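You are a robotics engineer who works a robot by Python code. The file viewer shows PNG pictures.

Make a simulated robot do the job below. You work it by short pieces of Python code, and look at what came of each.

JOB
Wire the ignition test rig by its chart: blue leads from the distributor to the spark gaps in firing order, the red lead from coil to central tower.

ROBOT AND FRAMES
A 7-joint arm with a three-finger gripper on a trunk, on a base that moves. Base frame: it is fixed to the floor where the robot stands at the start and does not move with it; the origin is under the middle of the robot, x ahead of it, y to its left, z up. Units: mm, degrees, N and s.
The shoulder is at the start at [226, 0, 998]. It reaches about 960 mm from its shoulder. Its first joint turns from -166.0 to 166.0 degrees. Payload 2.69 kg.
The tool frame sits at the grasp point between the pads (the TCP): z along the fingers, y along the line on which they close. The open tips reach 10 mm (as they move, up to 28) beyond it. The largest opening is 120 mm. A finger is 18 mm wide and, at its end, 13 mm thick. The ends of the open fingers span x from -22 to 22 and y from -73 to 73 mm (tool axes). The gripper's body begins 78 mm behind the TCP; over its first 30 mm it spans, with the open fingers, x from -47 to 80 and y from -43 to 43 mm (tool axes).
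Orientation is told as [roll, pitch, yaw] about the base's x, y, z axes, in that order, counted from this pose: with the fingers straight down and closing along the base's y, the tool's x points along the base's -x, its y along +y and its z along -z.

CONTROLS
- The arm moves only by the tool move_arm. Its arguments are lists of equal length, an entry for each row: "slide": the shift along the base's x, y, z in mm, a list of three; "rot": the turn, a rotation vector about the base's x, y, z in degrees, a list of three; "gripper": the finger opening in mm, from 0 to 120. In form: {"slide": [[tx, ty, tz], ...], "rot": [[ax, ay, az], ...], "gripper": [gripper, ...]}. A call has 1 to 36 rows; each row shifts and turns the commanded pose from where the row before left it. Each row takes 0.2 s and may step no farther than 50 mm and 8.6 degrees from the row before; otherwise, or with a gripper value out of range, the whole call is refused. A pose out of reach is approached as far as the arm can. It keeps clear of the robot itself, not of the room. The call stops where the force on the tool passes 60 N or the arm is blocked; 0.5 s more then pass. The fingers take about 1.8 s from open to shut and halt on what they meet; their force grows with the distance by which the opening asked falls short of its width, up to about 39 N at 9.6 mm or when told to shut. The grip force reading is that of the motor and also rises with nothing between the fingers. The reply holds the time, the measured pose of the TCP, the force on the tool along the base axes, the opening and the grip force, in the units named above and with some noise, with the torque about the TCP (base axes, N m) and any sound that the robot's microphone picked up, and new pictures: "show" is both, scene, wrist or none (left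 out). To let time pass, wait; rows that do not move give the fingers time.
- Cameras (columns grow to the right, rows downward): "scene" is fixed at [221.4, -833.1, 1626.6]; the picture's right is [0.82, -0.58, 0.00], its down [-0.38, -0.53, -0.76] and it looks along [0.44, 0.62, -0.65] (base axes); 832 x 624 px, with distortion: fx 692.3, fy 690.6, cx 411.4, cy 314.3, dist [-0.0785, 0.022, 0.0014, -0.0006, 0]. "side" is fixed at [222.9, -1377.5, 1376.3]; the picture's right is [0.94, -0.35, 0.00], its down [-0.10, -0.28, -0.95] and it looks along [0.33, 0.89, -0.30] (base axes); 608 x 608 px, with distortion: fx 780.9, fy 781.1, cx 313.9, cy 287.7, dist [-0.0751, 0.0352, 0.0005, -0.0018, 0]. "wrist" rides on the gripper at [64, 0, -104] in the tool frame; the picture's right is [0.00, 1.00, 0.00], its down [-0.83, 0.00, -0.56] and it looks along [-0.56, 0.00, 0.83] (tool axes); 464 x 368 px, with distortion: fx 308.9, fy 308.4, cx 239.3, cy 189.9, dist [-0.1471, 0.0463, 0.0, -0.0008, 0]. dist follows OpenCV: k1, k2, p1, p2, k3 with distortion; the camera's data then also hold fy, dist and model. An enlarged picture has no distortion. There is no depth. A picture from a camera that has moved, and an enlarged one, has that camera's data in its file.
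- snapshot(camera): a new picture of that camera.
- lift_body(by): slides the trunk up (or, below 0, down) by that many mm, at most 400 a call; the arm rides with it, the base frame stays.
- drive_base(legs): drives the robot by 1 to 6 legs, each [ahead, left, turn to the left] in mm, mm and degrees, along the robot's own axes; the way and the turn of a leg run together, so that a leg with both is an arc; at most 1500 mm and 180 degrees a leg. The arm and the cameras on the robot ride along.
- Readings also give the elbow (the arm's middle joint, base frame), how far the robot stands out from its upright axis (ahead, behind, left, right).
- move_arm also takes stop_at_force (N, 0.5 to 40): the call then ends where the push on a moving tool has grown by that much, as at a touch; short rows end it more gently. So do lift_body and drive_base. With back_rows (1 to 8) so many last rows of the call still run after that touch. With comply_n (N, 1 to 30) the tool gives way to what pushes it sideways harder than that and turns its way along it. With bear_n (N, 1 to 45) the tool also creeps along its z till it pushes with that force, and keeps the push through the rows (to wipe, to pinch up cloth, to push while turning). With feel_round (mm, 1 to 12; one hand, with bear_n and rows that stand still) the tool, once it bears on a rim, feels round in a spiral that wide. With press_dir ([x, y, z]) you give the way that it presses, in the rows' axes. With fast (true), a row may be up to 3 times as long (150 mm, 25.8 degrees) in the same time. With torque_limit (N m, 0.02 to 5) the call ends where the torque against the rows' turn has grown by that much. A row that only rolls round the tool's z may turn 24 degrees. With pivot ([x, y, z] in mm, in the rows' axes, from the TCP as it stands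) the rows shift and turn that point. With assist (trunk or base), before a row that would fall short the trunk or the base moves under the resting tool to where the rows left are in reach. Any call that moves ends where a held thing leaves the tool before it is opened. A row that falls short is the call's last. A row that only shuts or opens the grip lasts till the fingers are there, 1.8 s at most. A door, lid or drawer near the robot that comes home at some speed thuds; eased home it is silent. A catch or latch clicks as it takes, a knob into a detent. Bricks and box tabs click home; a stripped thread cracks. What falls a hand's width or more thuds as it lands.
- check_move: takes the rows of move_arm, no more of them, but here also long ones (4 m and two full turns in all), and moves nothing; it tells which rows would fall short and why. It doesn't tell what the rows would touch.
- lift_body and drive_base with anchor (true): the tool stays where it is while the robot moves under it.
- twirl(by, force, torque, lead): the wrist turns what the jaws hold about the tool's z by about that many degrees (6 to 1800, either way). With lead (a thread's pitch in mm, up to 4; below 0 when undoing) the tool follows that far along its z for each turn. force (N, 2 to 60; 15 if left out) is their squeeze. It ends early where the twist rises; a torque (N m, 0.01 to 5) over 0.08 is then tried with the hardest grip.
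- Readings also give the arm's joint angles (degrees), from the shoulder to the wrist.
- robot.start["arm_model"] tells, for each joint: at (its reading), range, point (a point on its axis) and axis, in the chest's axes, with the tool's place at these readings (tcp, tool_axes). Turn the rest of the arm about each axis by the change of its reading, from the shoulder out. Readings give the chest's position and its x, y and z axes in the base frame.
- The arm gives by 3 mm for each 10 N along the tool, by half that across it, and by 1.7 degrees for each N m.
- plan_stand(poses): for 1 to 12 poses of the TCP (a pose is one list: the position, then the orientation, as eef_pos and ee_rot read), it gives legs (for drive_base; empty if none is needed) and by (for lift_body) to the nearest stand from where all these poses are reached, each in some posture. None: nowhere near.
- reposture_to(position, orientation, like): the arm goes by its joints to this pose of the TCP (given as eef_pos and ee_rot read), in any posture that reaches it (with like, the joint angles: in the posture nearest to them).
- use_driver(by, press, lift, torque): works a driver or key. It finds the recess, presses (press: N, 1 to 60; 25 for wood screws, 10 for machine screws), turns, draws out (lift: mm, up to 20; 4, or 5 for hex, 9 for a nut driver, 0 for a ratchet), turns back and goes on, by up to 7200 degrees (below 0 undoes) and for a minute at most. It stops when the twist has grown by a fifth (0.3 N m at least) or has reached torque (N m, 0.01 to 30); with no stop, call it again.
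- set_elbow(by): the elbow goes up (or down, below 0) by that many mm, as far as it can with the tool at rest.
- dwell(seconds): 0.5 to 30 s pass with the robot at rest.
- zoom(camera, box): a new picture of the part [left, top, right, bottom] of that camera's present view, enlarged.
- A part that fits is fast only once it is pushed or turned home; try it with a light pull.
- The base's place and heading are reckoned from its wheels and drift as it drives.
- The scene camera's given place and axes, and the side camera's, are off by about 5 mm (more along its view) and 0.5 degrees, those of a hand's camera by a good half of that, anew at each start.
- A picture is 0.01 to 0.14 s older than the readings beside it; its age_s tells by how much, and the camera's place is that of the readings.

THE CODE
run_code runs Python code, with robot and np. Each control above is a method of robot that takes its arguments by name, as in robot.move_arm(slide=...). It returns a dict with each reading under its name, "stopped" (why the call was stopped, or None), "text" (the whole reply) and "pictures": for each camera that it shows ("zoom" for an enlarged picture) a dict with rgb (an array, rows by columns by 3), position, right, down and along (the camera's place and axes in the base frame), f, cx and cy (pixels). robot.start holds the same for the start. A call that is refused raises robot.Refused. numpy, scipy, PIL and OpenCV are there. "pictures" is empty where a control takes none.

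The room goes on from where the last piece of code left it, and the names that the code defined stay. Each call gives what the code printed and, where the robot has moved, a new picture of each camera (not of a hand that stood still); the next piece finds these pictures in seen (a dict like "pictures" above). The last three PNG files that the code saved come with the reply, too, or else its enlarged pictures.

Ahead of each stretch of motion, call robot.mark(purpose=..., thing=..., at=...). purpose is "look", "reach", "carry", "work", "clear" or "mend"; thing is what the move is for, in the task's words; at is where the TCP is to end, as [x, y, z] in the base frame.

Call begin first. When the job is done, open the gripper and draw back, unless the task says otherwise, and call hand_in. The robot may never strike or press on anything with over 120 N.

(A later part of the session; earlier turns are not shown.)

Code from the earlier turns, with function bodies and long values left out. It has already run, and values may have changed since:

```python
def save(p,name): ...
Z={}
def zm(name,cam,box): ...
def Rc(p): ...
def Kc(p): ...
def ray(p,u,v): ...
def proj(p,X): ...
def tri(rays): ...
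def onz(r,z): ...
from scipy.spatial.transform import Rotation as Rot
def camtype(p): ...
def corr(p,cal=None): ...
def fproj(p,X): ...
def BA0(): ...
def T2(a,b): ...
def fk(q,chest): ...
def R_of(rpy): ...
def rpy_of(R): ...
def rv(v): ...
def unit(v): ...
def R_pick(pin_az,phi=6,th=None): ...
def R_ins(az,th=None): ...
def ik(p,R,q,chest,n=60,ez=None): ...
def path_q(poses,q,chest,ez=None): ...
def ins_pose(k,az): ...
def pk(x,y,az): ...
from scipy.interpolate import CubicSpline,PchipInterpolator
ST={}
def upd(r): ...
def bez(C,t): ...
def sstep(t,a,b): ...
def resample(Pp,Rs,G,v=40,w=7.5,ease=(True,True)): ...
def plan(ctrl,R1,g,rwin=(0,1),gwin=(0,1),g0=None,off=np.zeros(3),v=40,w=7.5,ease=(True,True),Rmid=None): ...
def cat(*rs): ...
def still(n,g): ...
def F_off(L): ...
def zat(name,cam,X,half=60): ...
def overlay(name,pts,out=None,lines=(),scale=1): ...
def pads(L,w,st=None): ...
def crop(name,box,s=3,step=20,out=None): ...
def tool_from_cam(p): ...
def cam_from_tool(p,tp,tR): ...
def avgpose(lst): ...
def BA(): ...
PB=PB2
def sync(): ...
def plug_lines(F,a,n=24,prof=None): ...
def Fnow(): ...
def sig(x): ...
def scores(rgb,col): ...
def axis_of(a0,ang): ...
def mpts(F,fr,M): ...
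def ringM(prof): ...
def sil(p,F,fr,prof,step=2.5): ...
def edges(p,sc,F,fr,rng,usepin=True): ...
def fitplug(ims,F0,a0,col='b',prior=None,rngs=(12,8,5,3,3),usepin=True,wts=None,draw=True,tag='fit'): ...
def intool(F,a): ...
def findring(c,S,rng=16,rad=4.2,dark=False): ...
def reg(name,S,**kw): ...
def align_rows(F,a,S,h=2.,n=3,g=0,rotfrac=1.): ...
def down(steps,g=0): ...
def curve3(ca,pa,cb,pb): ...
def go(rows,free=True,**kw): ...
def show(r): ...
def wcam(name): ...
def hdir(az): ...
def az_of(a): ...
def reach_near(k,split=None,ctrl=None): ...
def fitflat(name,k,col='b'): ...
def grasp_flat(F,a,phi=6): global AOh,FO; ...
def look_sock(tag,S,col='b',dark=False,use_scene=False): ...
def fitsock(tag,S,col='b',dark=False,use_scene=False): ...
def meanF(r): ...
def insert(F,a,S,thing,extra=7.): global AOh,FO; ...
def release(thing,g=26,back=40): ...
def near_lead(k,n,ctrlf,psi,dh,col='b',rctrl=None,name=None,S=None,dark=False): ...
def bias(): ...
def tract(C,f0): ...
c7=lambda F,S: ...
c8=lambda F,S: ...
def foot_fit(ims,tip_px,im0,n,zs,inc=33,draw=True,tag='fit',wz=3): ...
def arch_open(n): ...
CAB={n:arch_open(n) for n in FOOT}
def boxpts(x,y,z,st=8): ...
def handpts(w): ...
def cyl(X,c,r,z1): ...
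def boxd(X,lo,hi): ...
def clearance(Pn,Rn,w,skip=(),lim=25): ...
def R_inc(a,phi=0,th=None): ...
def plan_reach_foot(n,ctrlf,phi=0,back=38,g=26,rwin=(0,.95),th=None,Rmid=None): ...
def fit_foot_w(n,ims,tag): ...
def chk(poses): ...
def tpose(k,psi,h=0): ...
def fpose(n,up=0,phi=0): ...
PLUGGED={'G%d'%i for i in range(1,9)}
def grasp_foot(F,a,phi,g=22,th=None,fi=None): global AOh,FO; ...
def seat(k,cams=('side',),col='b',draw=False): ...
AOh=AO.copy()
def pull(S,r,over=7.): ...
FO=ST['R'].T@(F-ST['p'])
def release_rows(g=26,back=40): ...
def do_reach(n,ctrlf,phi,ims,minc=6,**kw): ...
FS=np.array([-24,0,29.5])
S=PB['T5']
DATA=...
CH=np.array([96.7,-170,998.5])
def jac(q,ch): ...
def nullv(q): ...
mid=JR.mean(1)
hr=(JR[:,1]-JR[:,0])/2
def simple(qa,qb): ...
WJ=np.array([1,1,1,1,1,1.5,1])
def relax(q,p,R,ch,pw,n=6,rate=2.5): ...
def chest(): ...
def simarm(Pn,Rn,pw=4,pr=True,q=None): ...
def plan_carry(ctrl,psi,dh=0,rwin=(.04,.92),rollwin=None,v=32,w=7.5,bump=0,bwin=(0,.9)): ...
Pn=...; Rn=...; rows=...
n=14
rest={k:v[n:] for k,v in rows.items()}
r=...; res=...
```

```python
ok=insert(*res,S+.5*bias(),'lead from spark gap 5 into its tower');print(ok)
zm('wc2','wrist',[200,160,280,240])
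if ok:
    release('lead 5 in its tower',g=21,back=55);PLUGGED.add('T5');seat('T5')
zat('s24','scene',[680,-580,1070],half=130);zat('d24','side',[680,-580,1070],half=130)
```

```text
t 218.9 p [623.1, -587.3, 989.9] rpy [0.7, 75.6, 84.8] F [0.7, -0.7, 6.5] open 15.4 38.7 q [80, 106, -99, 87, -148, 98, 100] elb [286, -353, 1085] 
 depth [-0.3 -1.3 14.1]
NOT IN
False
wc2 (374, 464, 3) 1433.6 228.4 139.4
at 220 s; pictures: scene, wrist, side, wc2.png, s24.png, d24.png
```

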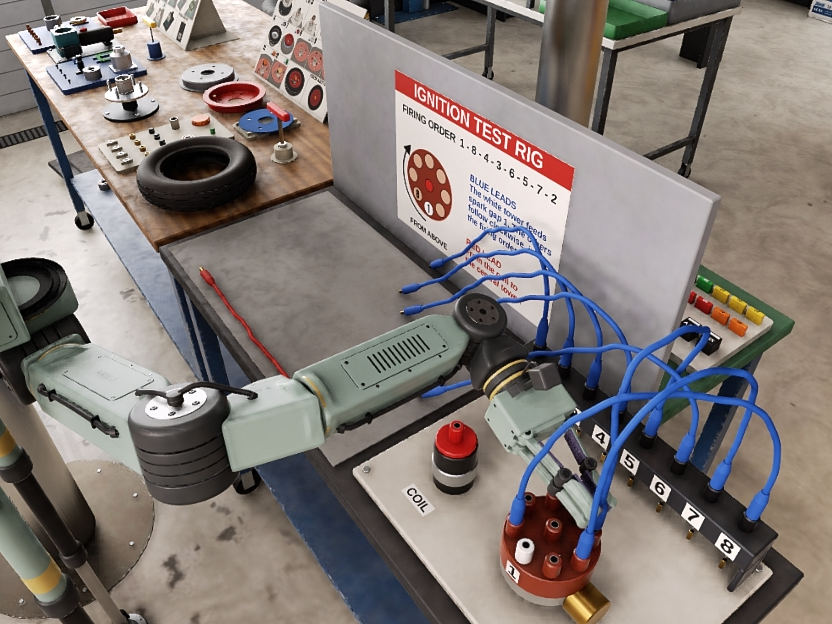

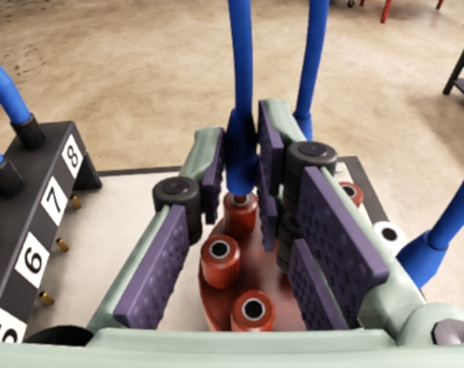

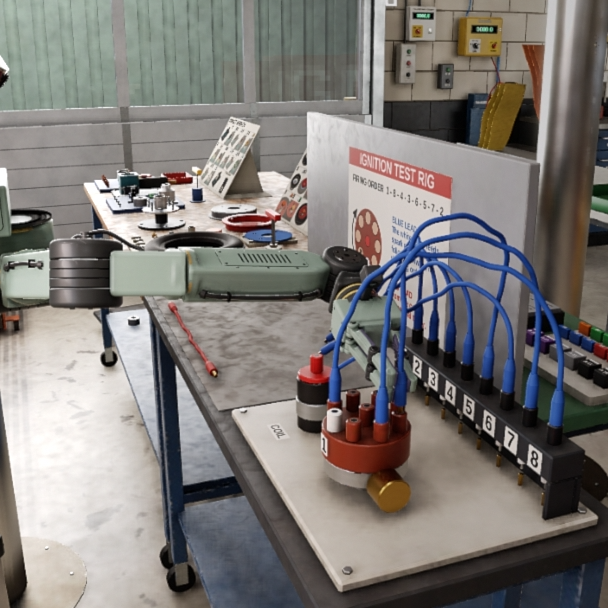

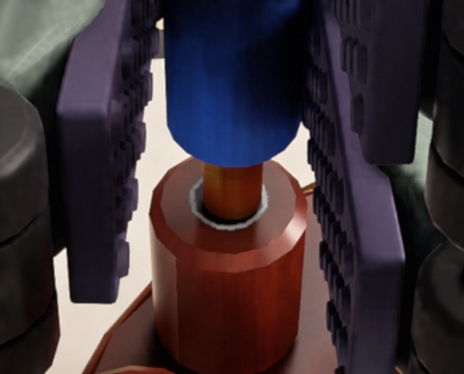

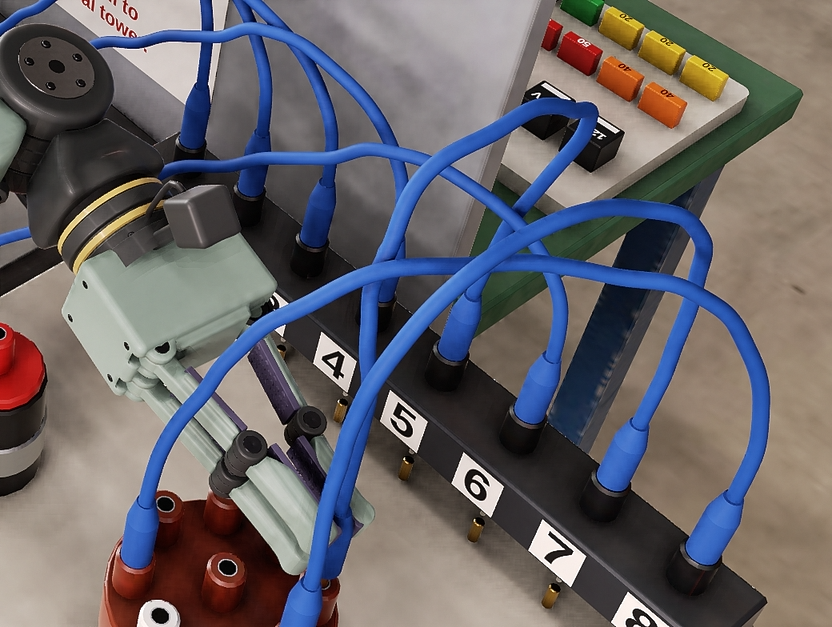

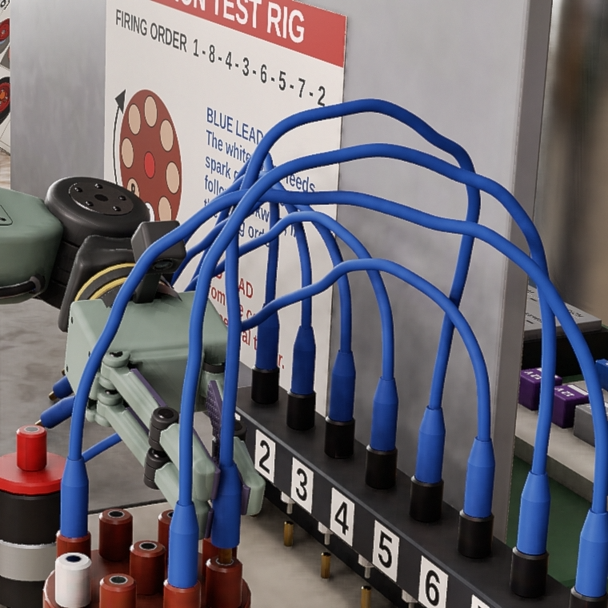

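```python
zat('dx','side',S+[0,0,12],half=28);zat('sx','scene',S+[0,0,20],half=40)
F,a,info=fitplug(['dx','sx'],Fnow(),ST['R']@AOh,rngs=(10,6,4,3),usepin=False);print('tip-socket',F-16*a-S,a*57.3,info)
save(Z['dx'],'dx.png')
```

```text
tip-socket [-0.  -0.  -5.1] [ 0.2 -0.  57.3] {'n': [221, 125], 'med': 0.51}
at 220 s; pictures: sx.png, fit.png, dx.png
```

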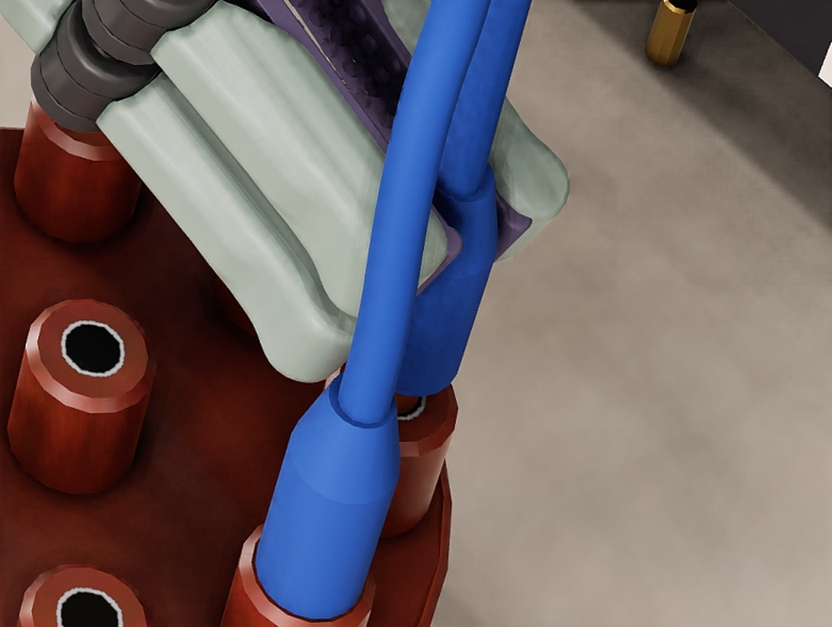

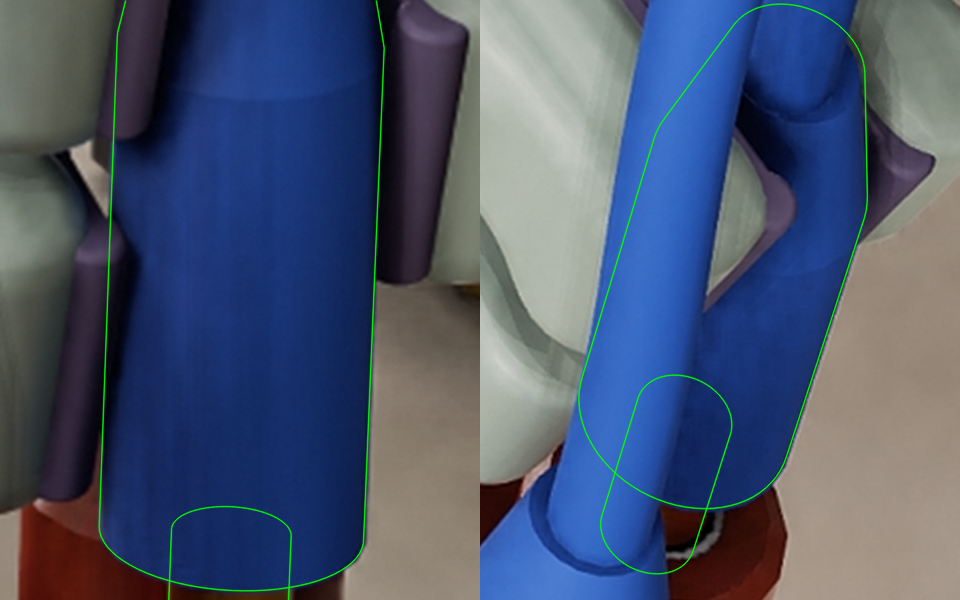

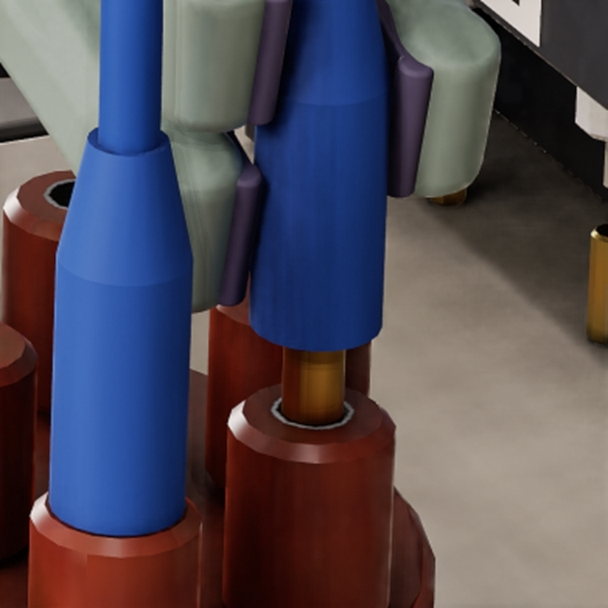

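```python
def press(S,extra=7.):
    n=10.5+extra
    r=go(down([3,3,3,2.5,2]+[(n-13.5)/2]*2),free=False,stop_at_force=22);print(' depth',Fnow()-S)
    if 'snap' not in r['text']: print('NO SNAP');return False
    return pull(S,r)
def insert(F,a,S,thing,extra=7.):
    global FO,AOh
    FO=ST['R'].T@(F-ST['p']);AOh=ST['R'].T@a
    robot.mark(purpose='work',thing=thing,at=(ST['p']+S-F).tolist())
    r=go(cat(align_rows(F,a,S),down([2.5,2.5,2.5])),free=False,stop_at_force=8)
    print(' depth',Fnow()-S)
    if r['stopped'] or Fnow()[2]-S[2]>14.8: print('NOT IN');return False
    return press(S,extra)
ok=press(S);print(ok)
zm('wc2','wrist',[200,160,280,240])
if ok:
    release('lead 5 in its tower',g=21,back=55);PLUGGED.add('T5');seat('T5')
zat('s24','scene',[680,-580,1070],half=130);zat('d24','side',[680,-580,1070],half=130)
```

```text
t 221.7 p [622.8, -586.9, 974.8] rpy [0.0, 75.8, 84.3] F [1.5, 1.7, 13.6] open 15.4 38.7 q [80, 108, -104, 87, -146, 96, 104] elb [290, -351, 1097] ['heard: snap']
 depth [ 0.3 -1.4 -0.3]
t 222.7 p [622.9, -587.4, 975.0] rpy [0.9, 75.3, 85.1] F [0.5, 2.7, 2.4] open 15.4 39.1 q [80, 108, -103, 87, -145, 96, 104] elb [289, -346, 1095] ['mean force: [0.14, 2.13, 2.83]']
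t 223.8 p [622.7, -587.1, 976.2] rpy [1.1, 74.5, 85.4] F [-0.6, 1.7, -8.7] open 15.4 38.6 q [80, 108, -103, 87, -144, 96, 103] elb [290, -350, 1099] ['mean force: [0.88, 2.15, -7.41]']
 pull -7.41 rose -0.3
True
wc2 (374, 464, 3) 1433.6 228.4 139.4
t 225.5 p [629.5, -533.6, 984.5] rpy [1.7, 75.1, 85.6] F [0.7, 0.3, -0.8] open 21.2 0.0 q [78, 109, -101, 94, -143, 104, 106] elb [299, -342, 1106] 
T5 boot above socket -0.3 lean [-0.8 -0.4] {'n': [298], 'med': 0.52}
at 225 s; pictures: scene, wrist, side, seatside.png, s24.png, d24.png
```

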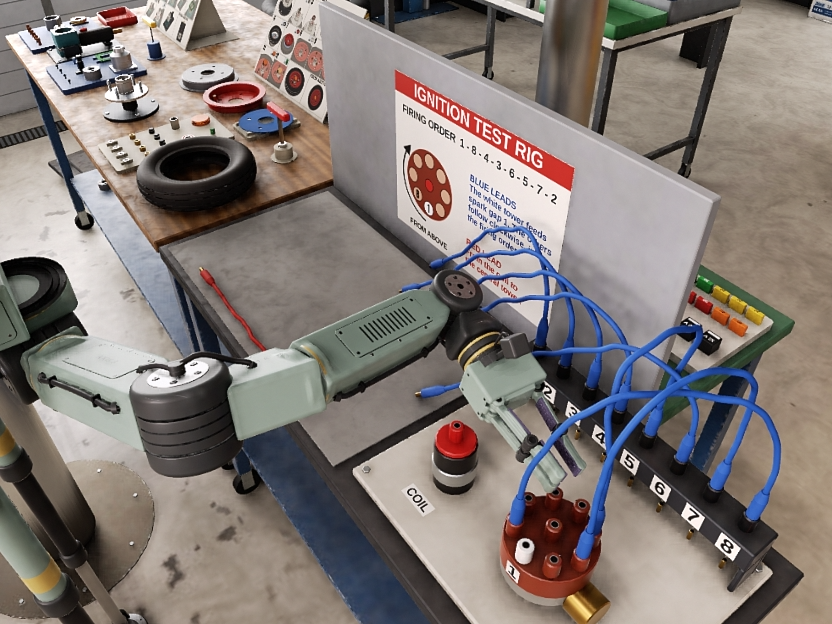

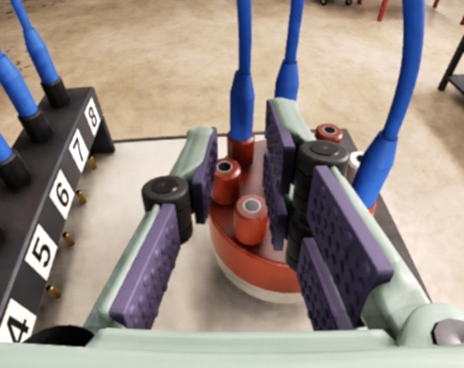

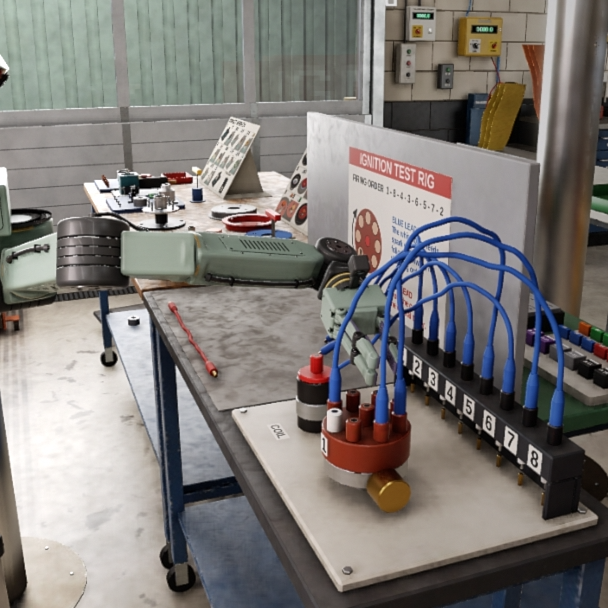

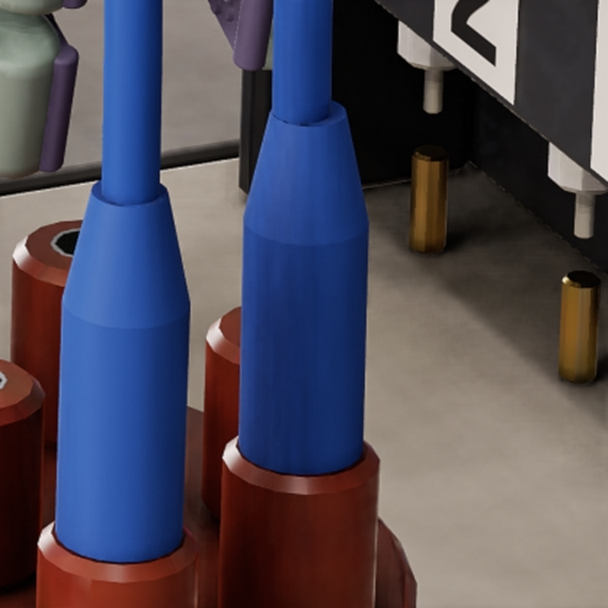

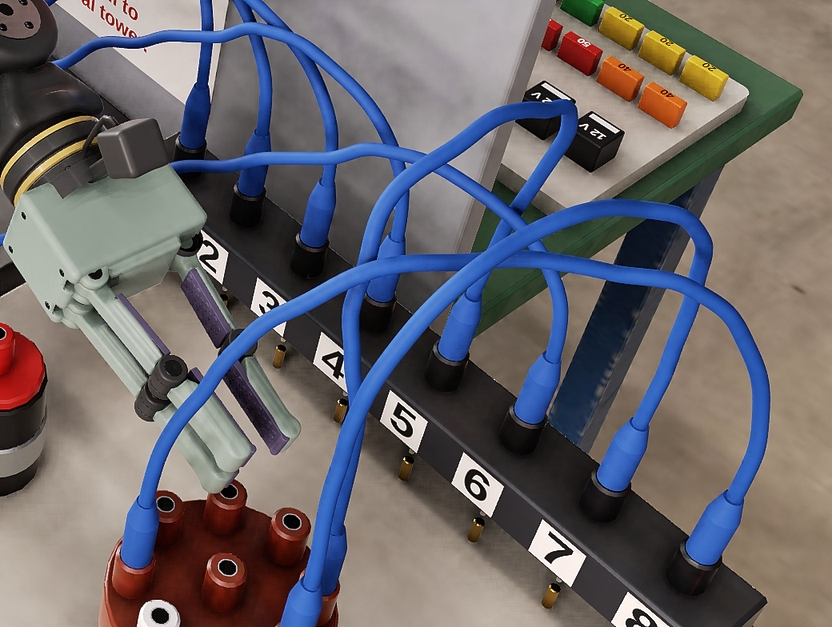

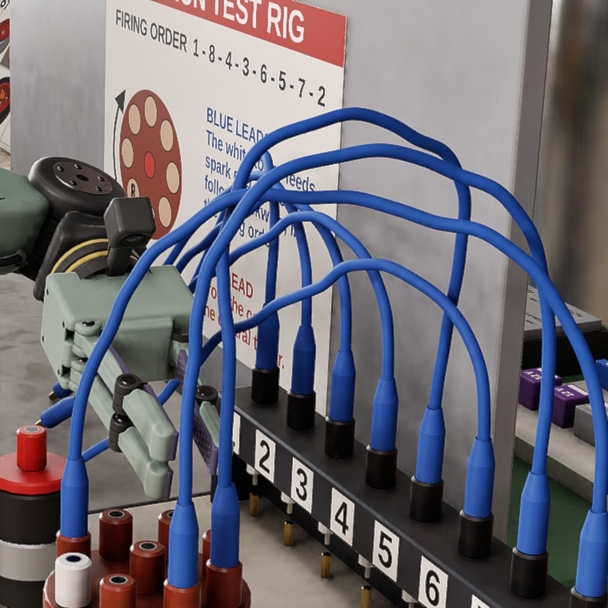

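```python
def pull(S,r,over=7.):
    h0=Fnow()[2];up=over*.92
    r=go(cat(down([-up*.6,-up*.4]),still(3,0)),free=False);f=meanF(r)[2]
    for i in range(2):
        up=(f+5.5)/2.85
        r=go(cat(down([-up]),still(4,0)),free=False);f=meanF(r)[2];h=Fnow()[2]-h0;print(' pull',f,'rose %.1f'%h)
        if h>2.2: return False
        if f<-4.0: return True
    return False
curve3('s24',[(345,500),(352,385),(353,300),(378,220),(420,170),(480,130),(545,105),(570,118),(545,170),(505,230)],'d24',[(227,480),(228,380),(223,270),(230,200),(262,150),(310,122),(350,114),(410,132),(452,160),(462,210),(452,300),(434,405)])
zat('s27','scene',[650,-260,850],half=45)
rows,Pn,Rn=plan_reach_foot(6,lambda F0,h,u:[F0+[5,90,50],[630,-330,1030],h+u*80,h],phi=6,g=24,rwin=(0,.8))
_=simarm(Pn,Rn)
```

```text
(345, 500) [[622.0, -610.0, 1009.0]]
(352, 385) [[626.0, -596.0, 1073.0]]
(353, 300) [[630.0, -583.0, 1113.0]]
(378, 220) [[644.0, -576.0, 1146.0]]
(420, 170) [[664.0, -576.0, 1163.0], [841.0, -475.0, 981.0]]
(480, 130) [[693.0, -580.0, 1172.0], [821.0, -512.0, 1051.0]]
(545, 105) [[744.0, -578.0, 1158.0], [790.0, -555.0, 1116.0]]
(570, 118) [[749.0, -587.0, 1154.0], [771.0, -577.0, 1135.0]]
(545, 170) [[687.0, -614.0, 1180.0], [781.0, -570.0, 1091.0]]
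(505, 230) [[648.0, -626.0, 1180.0], [785.0, -560.0, 1039.0]]
13 every row is in reach tool z [ 26.6 -30.1 -91.6]
near: {'T3': (12.4, 'tips', 0.0), 'T4': (13.9, 'tips', 0.0), 'lead5': (15.5, 'tips', 13.0)}
[[  78  111 -103   93 -140  102  107  300 -339 1118   67]
 [  81  117  -93  103 -127  104  104  283 -328 1155  156]
 [  86  117  -78  108 -106   99   94  251 -329 1166  229]
 [  88  112  -73  110  -89   93   87  240 -343 1143  234]
 [  85  107  -80  116  -94   88   94  261 -353 1107  185]]
[  85  106  -80  116  -95   88   94  262 -354 1103  180]
at 225 s; pictures: scene, wrist, side, s27.png
```

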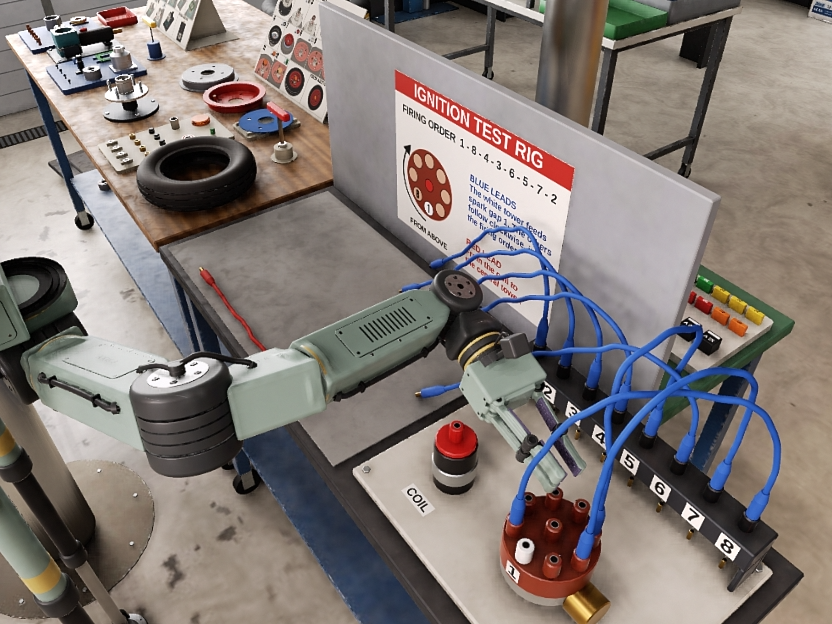

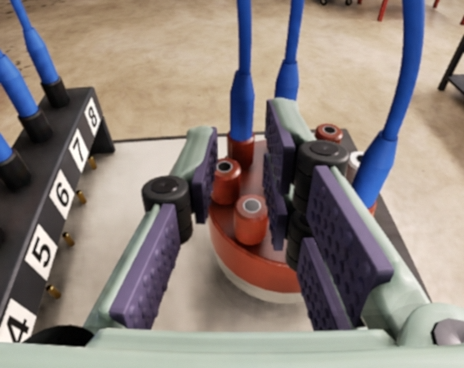

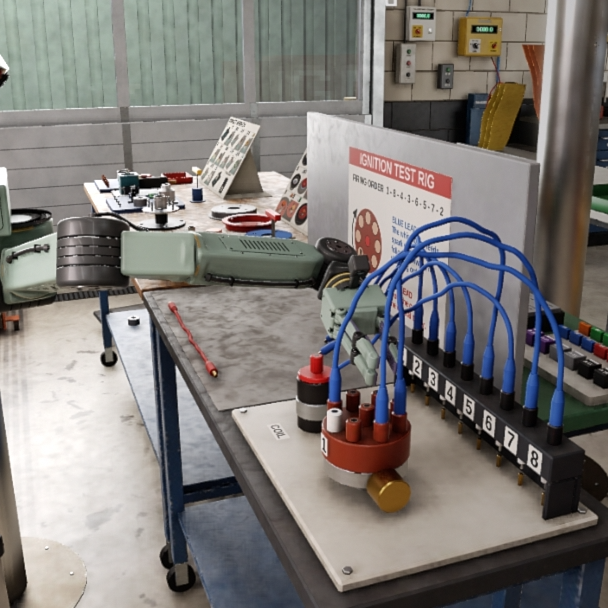

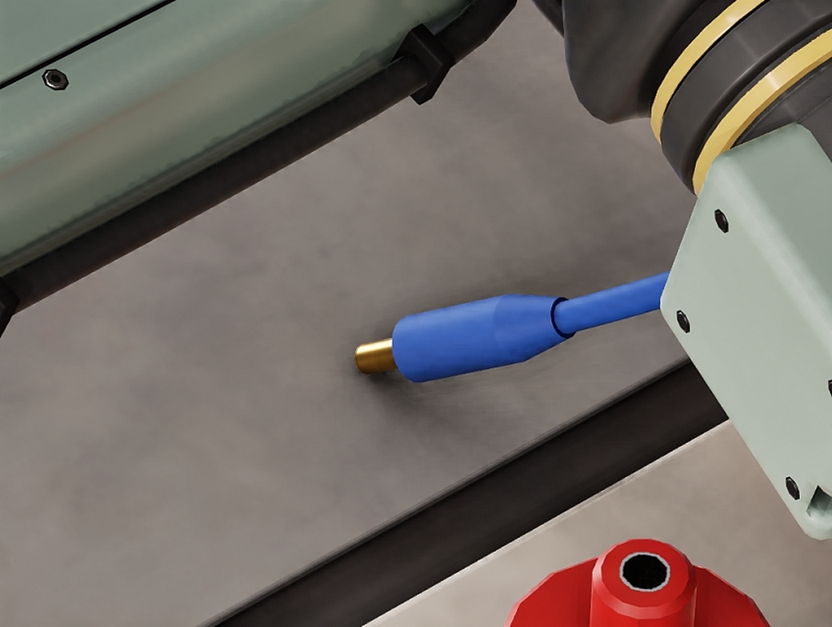

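```python
def setcab(n,pts): pts=np.array(pts,float);CAB[n]=PchipInterpolator(np.arange(len(pts)),pts)(np.linspace(0,len(pts)-1,90))
setcab(5,[[623,-610,985],[622,-610,1009],[626,-596,1073],[630,-583,1113],[644,-576,1146],[664,-576,1163],[693,-580,1172],[744,-578,1158],[771,-577,1135],[781,-570,1091],[785,-560,1039],[782,-555,985]])
res=do_reach(6,lambda F0,h,u:[F0+[5,90,50],[630,-330,1030],h+u*80,h],4,['s27'],rwin=(0,.8))
if res:
    r=grasp_foot(*res,4,fi=FS)
    S=PB['T6']
    rows,Pn,Rn=plan_carry([Fnow()+[-8,10,150],[635,-330,1060],[632,-470,1040],S+[-3,45,50],S+[0,12,42],S+[0,0,27]],-78,0,rwin=(.05,.7),rollwin=(.35,.9),v=30)
    print((Pn+Rn.apply(FO)).round(0)[::2]);clearance(Pn,Rn,15,skip=(6,));_=simarm(Pn,Rn)
    Re=Rn[-1].as_matrix();clearance(np.array([Pn[-1],Pn[-1]-[0,0,27]]),Rot.from_matrix([Re]*2),22,skip=(6,'T6'))
```

```text
13 every row is in reach tool z [ 23.7 -31.8 -91.8]
near: {'T3': (12.4, 'tips', 0.0), 'T4': (13.9, 'tips', 0.0)}
near: {}
t 228.6 p [644.5, -252.9, 905.5] rpy [-3.5, 23.3, 118.1] F [0.1, 0.7, -0.5] open 23.8 0.1 q [82, 103, -78, 116, -97, 94, 95] elb [278, -358, 1083] 
wf6 (374, 464, 3) 694.1 230.0 328.0
foot 6 F [ 651.  -256.2  835.1] diff [ 0.1 -0.  -0.1] pin az 118.1 incl 37.4 {'n': [172, 171], 'med': 0.33}
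near: {'table': (14.3, 'tips', 0.0)}
t 231.3 p [654.4, -267.8, 872.1] rpy [-3.4, 22.3, 119.0] F [-0.2, -0.2, -0.5] open 15.6 38.4 q [82, 100, -82, 114, -100, 91, 92] elb [282, -362, 1061] ['mean force: [-0.02, 0.32, 0.27]']
in hand (array([-24.7,  -0.7,  29.9]), 'tilt 15.2 side -0.1')
18 roll -20 every row is in reach
[[ 651. -257.  835.]
 [ 649. -256.  865.]
 [ 646. -266.  920.]
 [ 642. -293.  969.]
 [ 638. -341. 1005.]
 [ 635. -402. 1020.]
 [ 634. -466. 1017.]
 [ 633. -524. 1002.]
 [ 634. -568.  982.]
 [ 635. -580.  972.]]
near: {'table': (16.5, 'tips', 0.0), 'lead5': (14.4, 'tips', 18.0), 'T5': (20.2, 'tips', 18.0), 'lead8': (22.3, 'links', 18.0)}
[[  83  104  -85  114  -97   86   93  275 -357 1089  150]
 [  84  109  -79  112  -92   89   90  268 -350 1118  189]
 [  87  113  -72  111  -94   93   86  245 -342 1146  239]
 [  94  111  -69  114 -110   91   81  208 -349 1138  242]
 [  96  105  -76  116 -136   90   83  194 -363 1100  180]
 [  93  102  -86  107 -152   90   90  213 -369 1074   94]
 [  91  101  -89  102 -154   89   91  222 -370 1066   66]]
[  91  101  -89  102 -154   89   91  222 -370 1066   66]
near: {'T5': (13.3, 'tips', 1.0), 'lead5': (14.1, 'tips', 0.0), 'T8': (24.3, 'links', 0.5), 'lead8': (22.1, 'links', 0.0), 'T3': (8.9, 'tips', 1.0), 'TC': (8.9, 'tips', 1.0), 'T4': (13.4, 'links', 1.0), 'coil': (24.0, 'body', 1.0)}
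at 231 s; pictures: scene, wrist, side, wf6.png, fit.png
```

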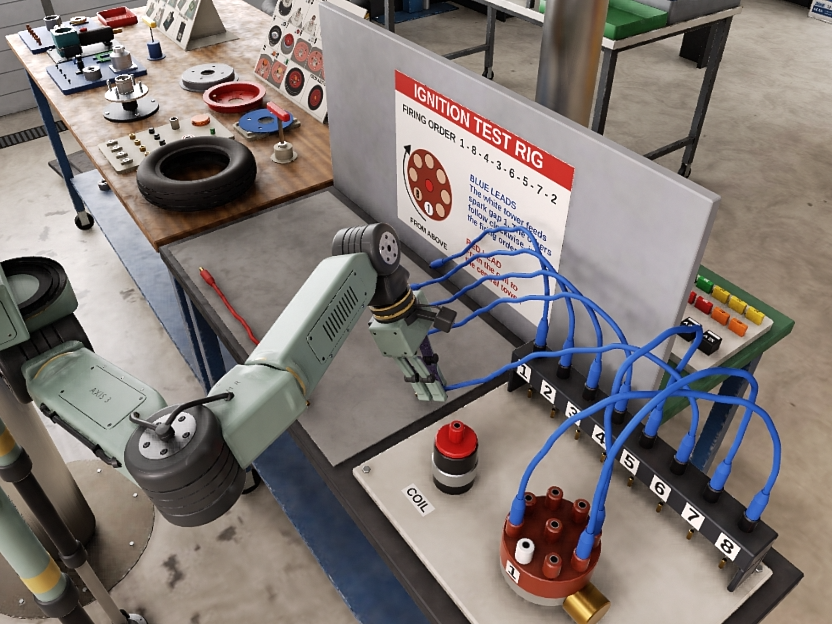

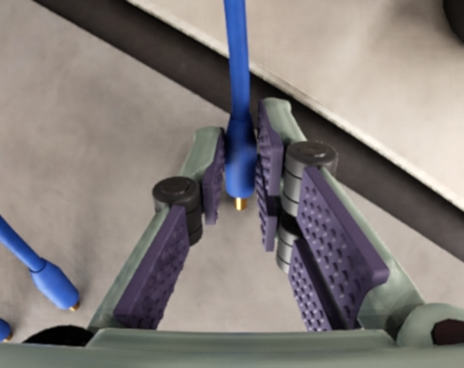

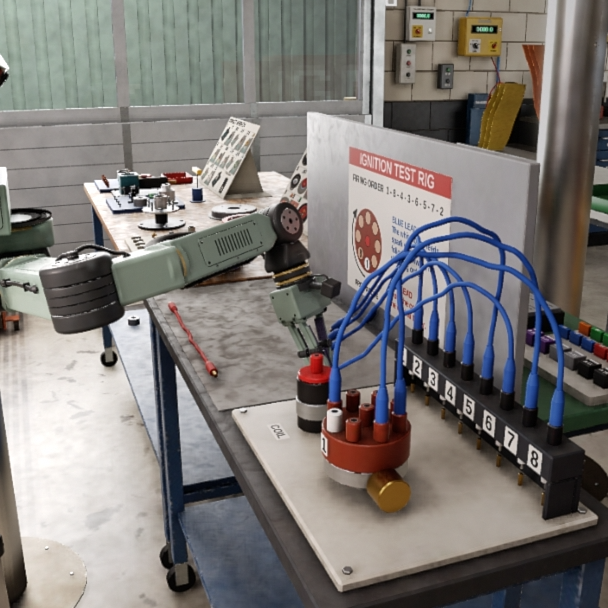

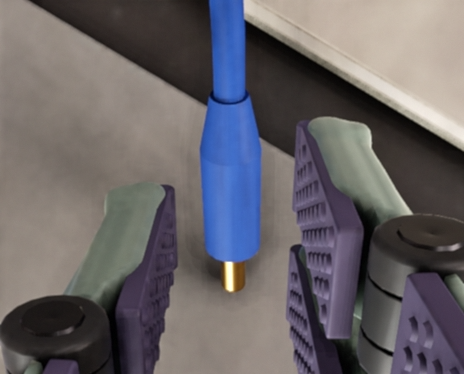

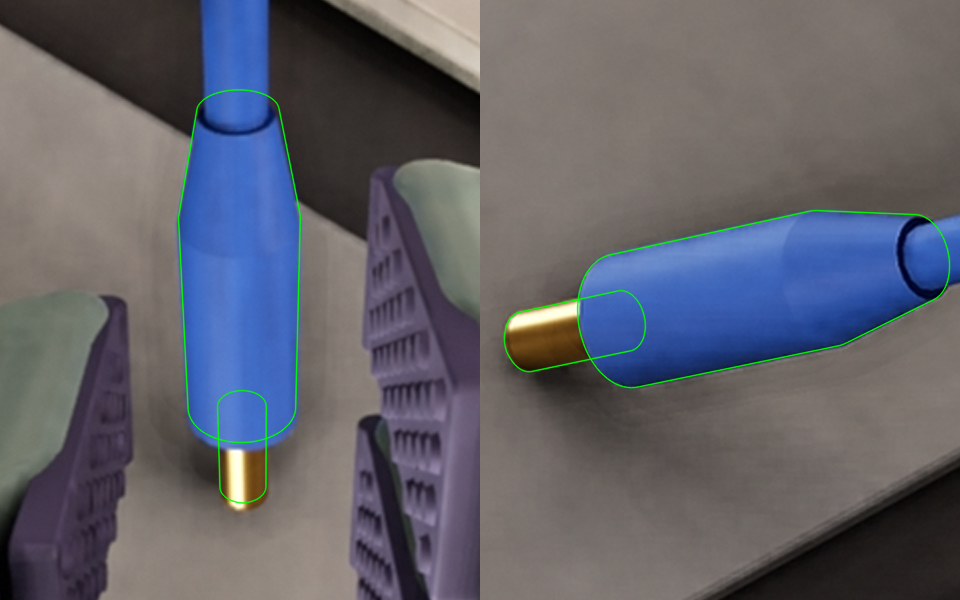

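```python
OFF=np.array([.5,-1.4,.2])
def sync():
    p=robot.snapshot(camera='wrist')['pictures']['wrist']
    ST['p'],ST['R']=avgpose([tool_from_cam(p),(np.array(ST['r']['eef_pos']),R_of(ST['r']['ee_rot']))]);ST['p']=ST['p']+OFF;return p
sync()
zm('wh','wrist',[170,95,310,255]);wcam('wh')
FO=FO+[-1.2,0,-.3]
F,a,info=fitplug(['wh'],Fnow(),ST['R']@AOh,prior=lambda F,a:np.r_[(F-Fnow())/.3,(a-ST['R']@AOh)*57.3/.5],draw=False);print(intool(F,a),info)
rows,Pn,Rn=plan_carry([Fnow()+[-8,10,150],[635,-330,1060],[632,-470,1040],S+[-3,45,50],S+[0,12,42],S+[0,0,27]],-78,0,rwin=(.05,.7),rollwin=(.35,.9),v=30)
robot.mark(purpose='carry',thing='lead from spark gap 6 to its distributor tower',at=(Pn[-1]-[0,0,27]).tolist())
r=go(rows)
res=look_sock('t6',S,use_scene=True)
```

```text
wh (374, 464, 3) 706.9 230.1 222.4
(array([-26.1,   0.1,  29.7]), 'tilt 15.3 side -0.3') {'n': [172], 'med': 0.44}
18 roll -20 every row is in reach
t 235.3 p [629.5, -557.2, 1004.3] rpy [-0.5, 74.8, 101.4] F [-0.6, -0.8, -0.4] open 15.6 38.4 q [91, 105, -92, 102, -150, 87, 95] elb [222, -367, 1093] 
wt6 (374, 464, 3) 706.9 230.1 222.4
wrist ring [234.2 285.5] shift [ 0.8 -0.2  0.3] 103
wrist+grasp (array([-25.4,  -0.5,  29.9]), 'tilt 13.6 side 0.3') [ 0.4  0.4 10.7] [ 0.1 -1.6 57.3] {'n': [145], 'med': 0.54}
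both (array([-25.7,  -0.9,  29.5]), 'tilt 14.6 side -0.6') tip-socket [ 0.5  0.6 10.4] lean [ 0.7 -0.5 57.3] {'n': [154, 123, 141], 'med': 0.67}
at 235 s; pictures: scene, wrist, side, dt6.png, st6.png, fit.png
```

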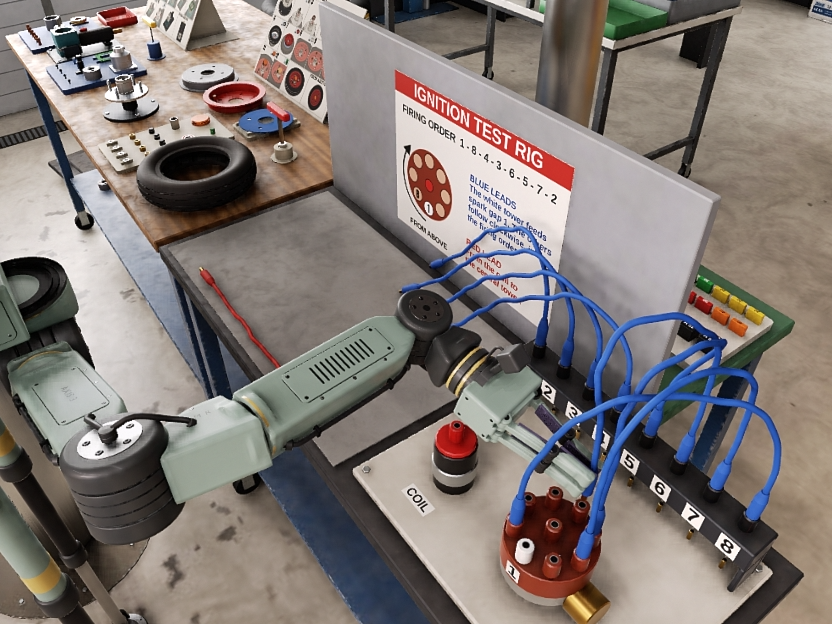

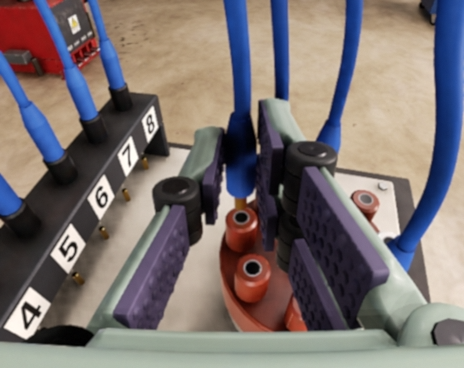

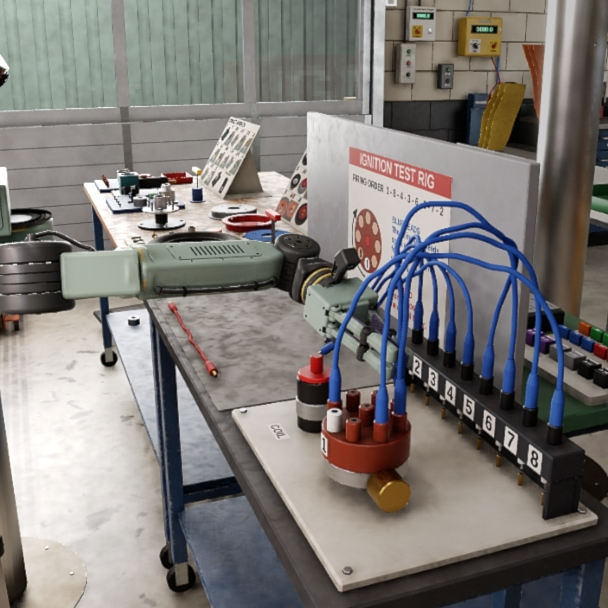

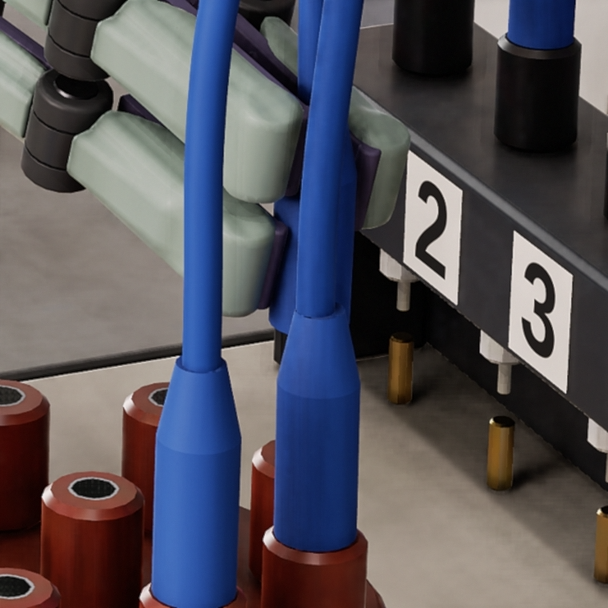

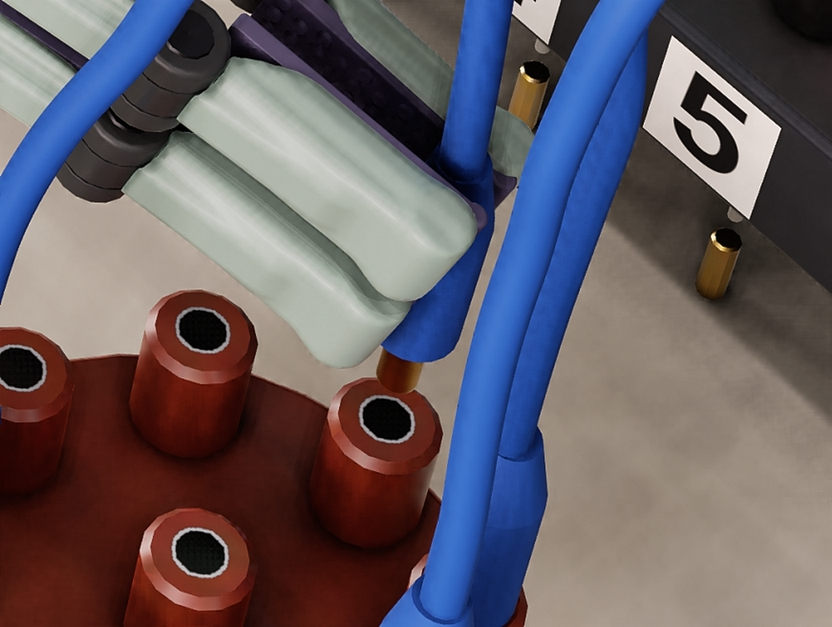

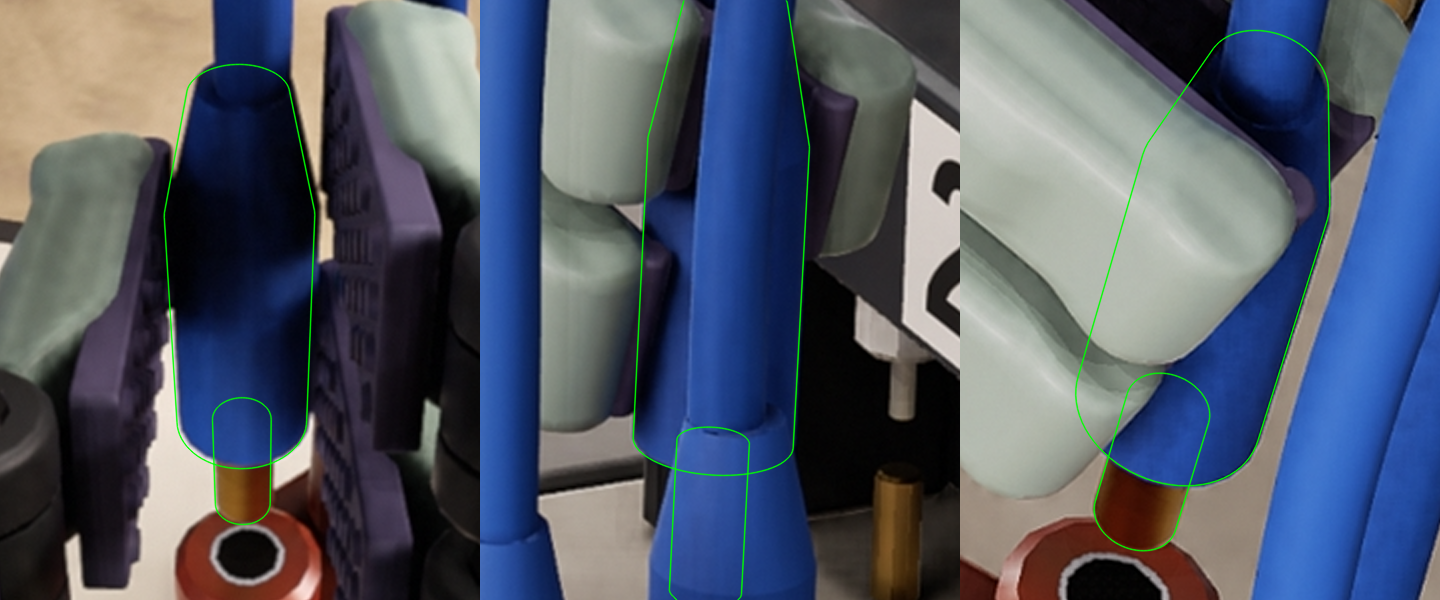

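```python
ok=insert(*res,S,'lead from spark gap 6 into its tower');print(ok)
zm('wc2','wrist',[200,160,280,240])
if ok:
    release('lead 6 in its tower',g=23,back=55);PLUGGED.add('T6')
zat('s24','scene',[680,-580,1070],half=130);zat('d24','side',[680,-580,1070],half=130);zm('wc3','wrist',[190,100,290,200])
```

```text
t 236.9 p [628.3, -555.9, 990.8] rpy [-3.4, 75.7, 98.7] F [0.2, -0.1, 4.3] open 15.6 39.0 q [91, 104, -94, 103, -153, 87, 97] elb [222, -367, 1080] 
 depth [ 0.4  0.6 13.5]
t 238.7 p [627.4, -556.8, 976.4] rpy [-3.7, 76.1, 98.6] F [-0.9, 1.1, 10.9] open 15.6 38.8 q [91, 103, -96, 104, -155, 87, 99] elb [225, -368, 1077] ['heard: snap']
 depth [-0.4  0.4 -0.2]
t 239.8 p [627.6, -557.2, 976.7] rpy [-3.1, 75.4, 99.1] F [1.7, -0.4, 1.4] open 15.6 39.0 q [91, 103, -95, 104, -154, 87, 98] elb [219, -369, 1078] ['mean force: [0.8, 0.06, 1.97]']
t 240.9 p [629.2, -558.4, 979.0] rpy [-2.6, 75.2, 99.5] F [-0.5, 0.9, -5.6] open 15.6 39.0 q [91, 104, -95, 103, -153, 87, 98] elb [222, -367, 1079] ['mean force: [-0.09, 0.14, -4.93]']
 pull -4.93 rose 0.3
True
wc2 (374, 464, 3) 1433.6 228.4 139.4
t 242.7 p [615.4, -505.0, 989.0] rpy [-4.1, 75.4, 98.2] F [0.1, 1.0, -0.2] open 23.2 0.1 q [92, 105, -92, 112, -152, 95, 100] elb [219, -366, 1089] 
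wc3 (374, 464, 3) 1135.2 229.2 336.5
at 243 s; pictures: scene, wrist, side, s24.png, d24.png, wc3.png
```

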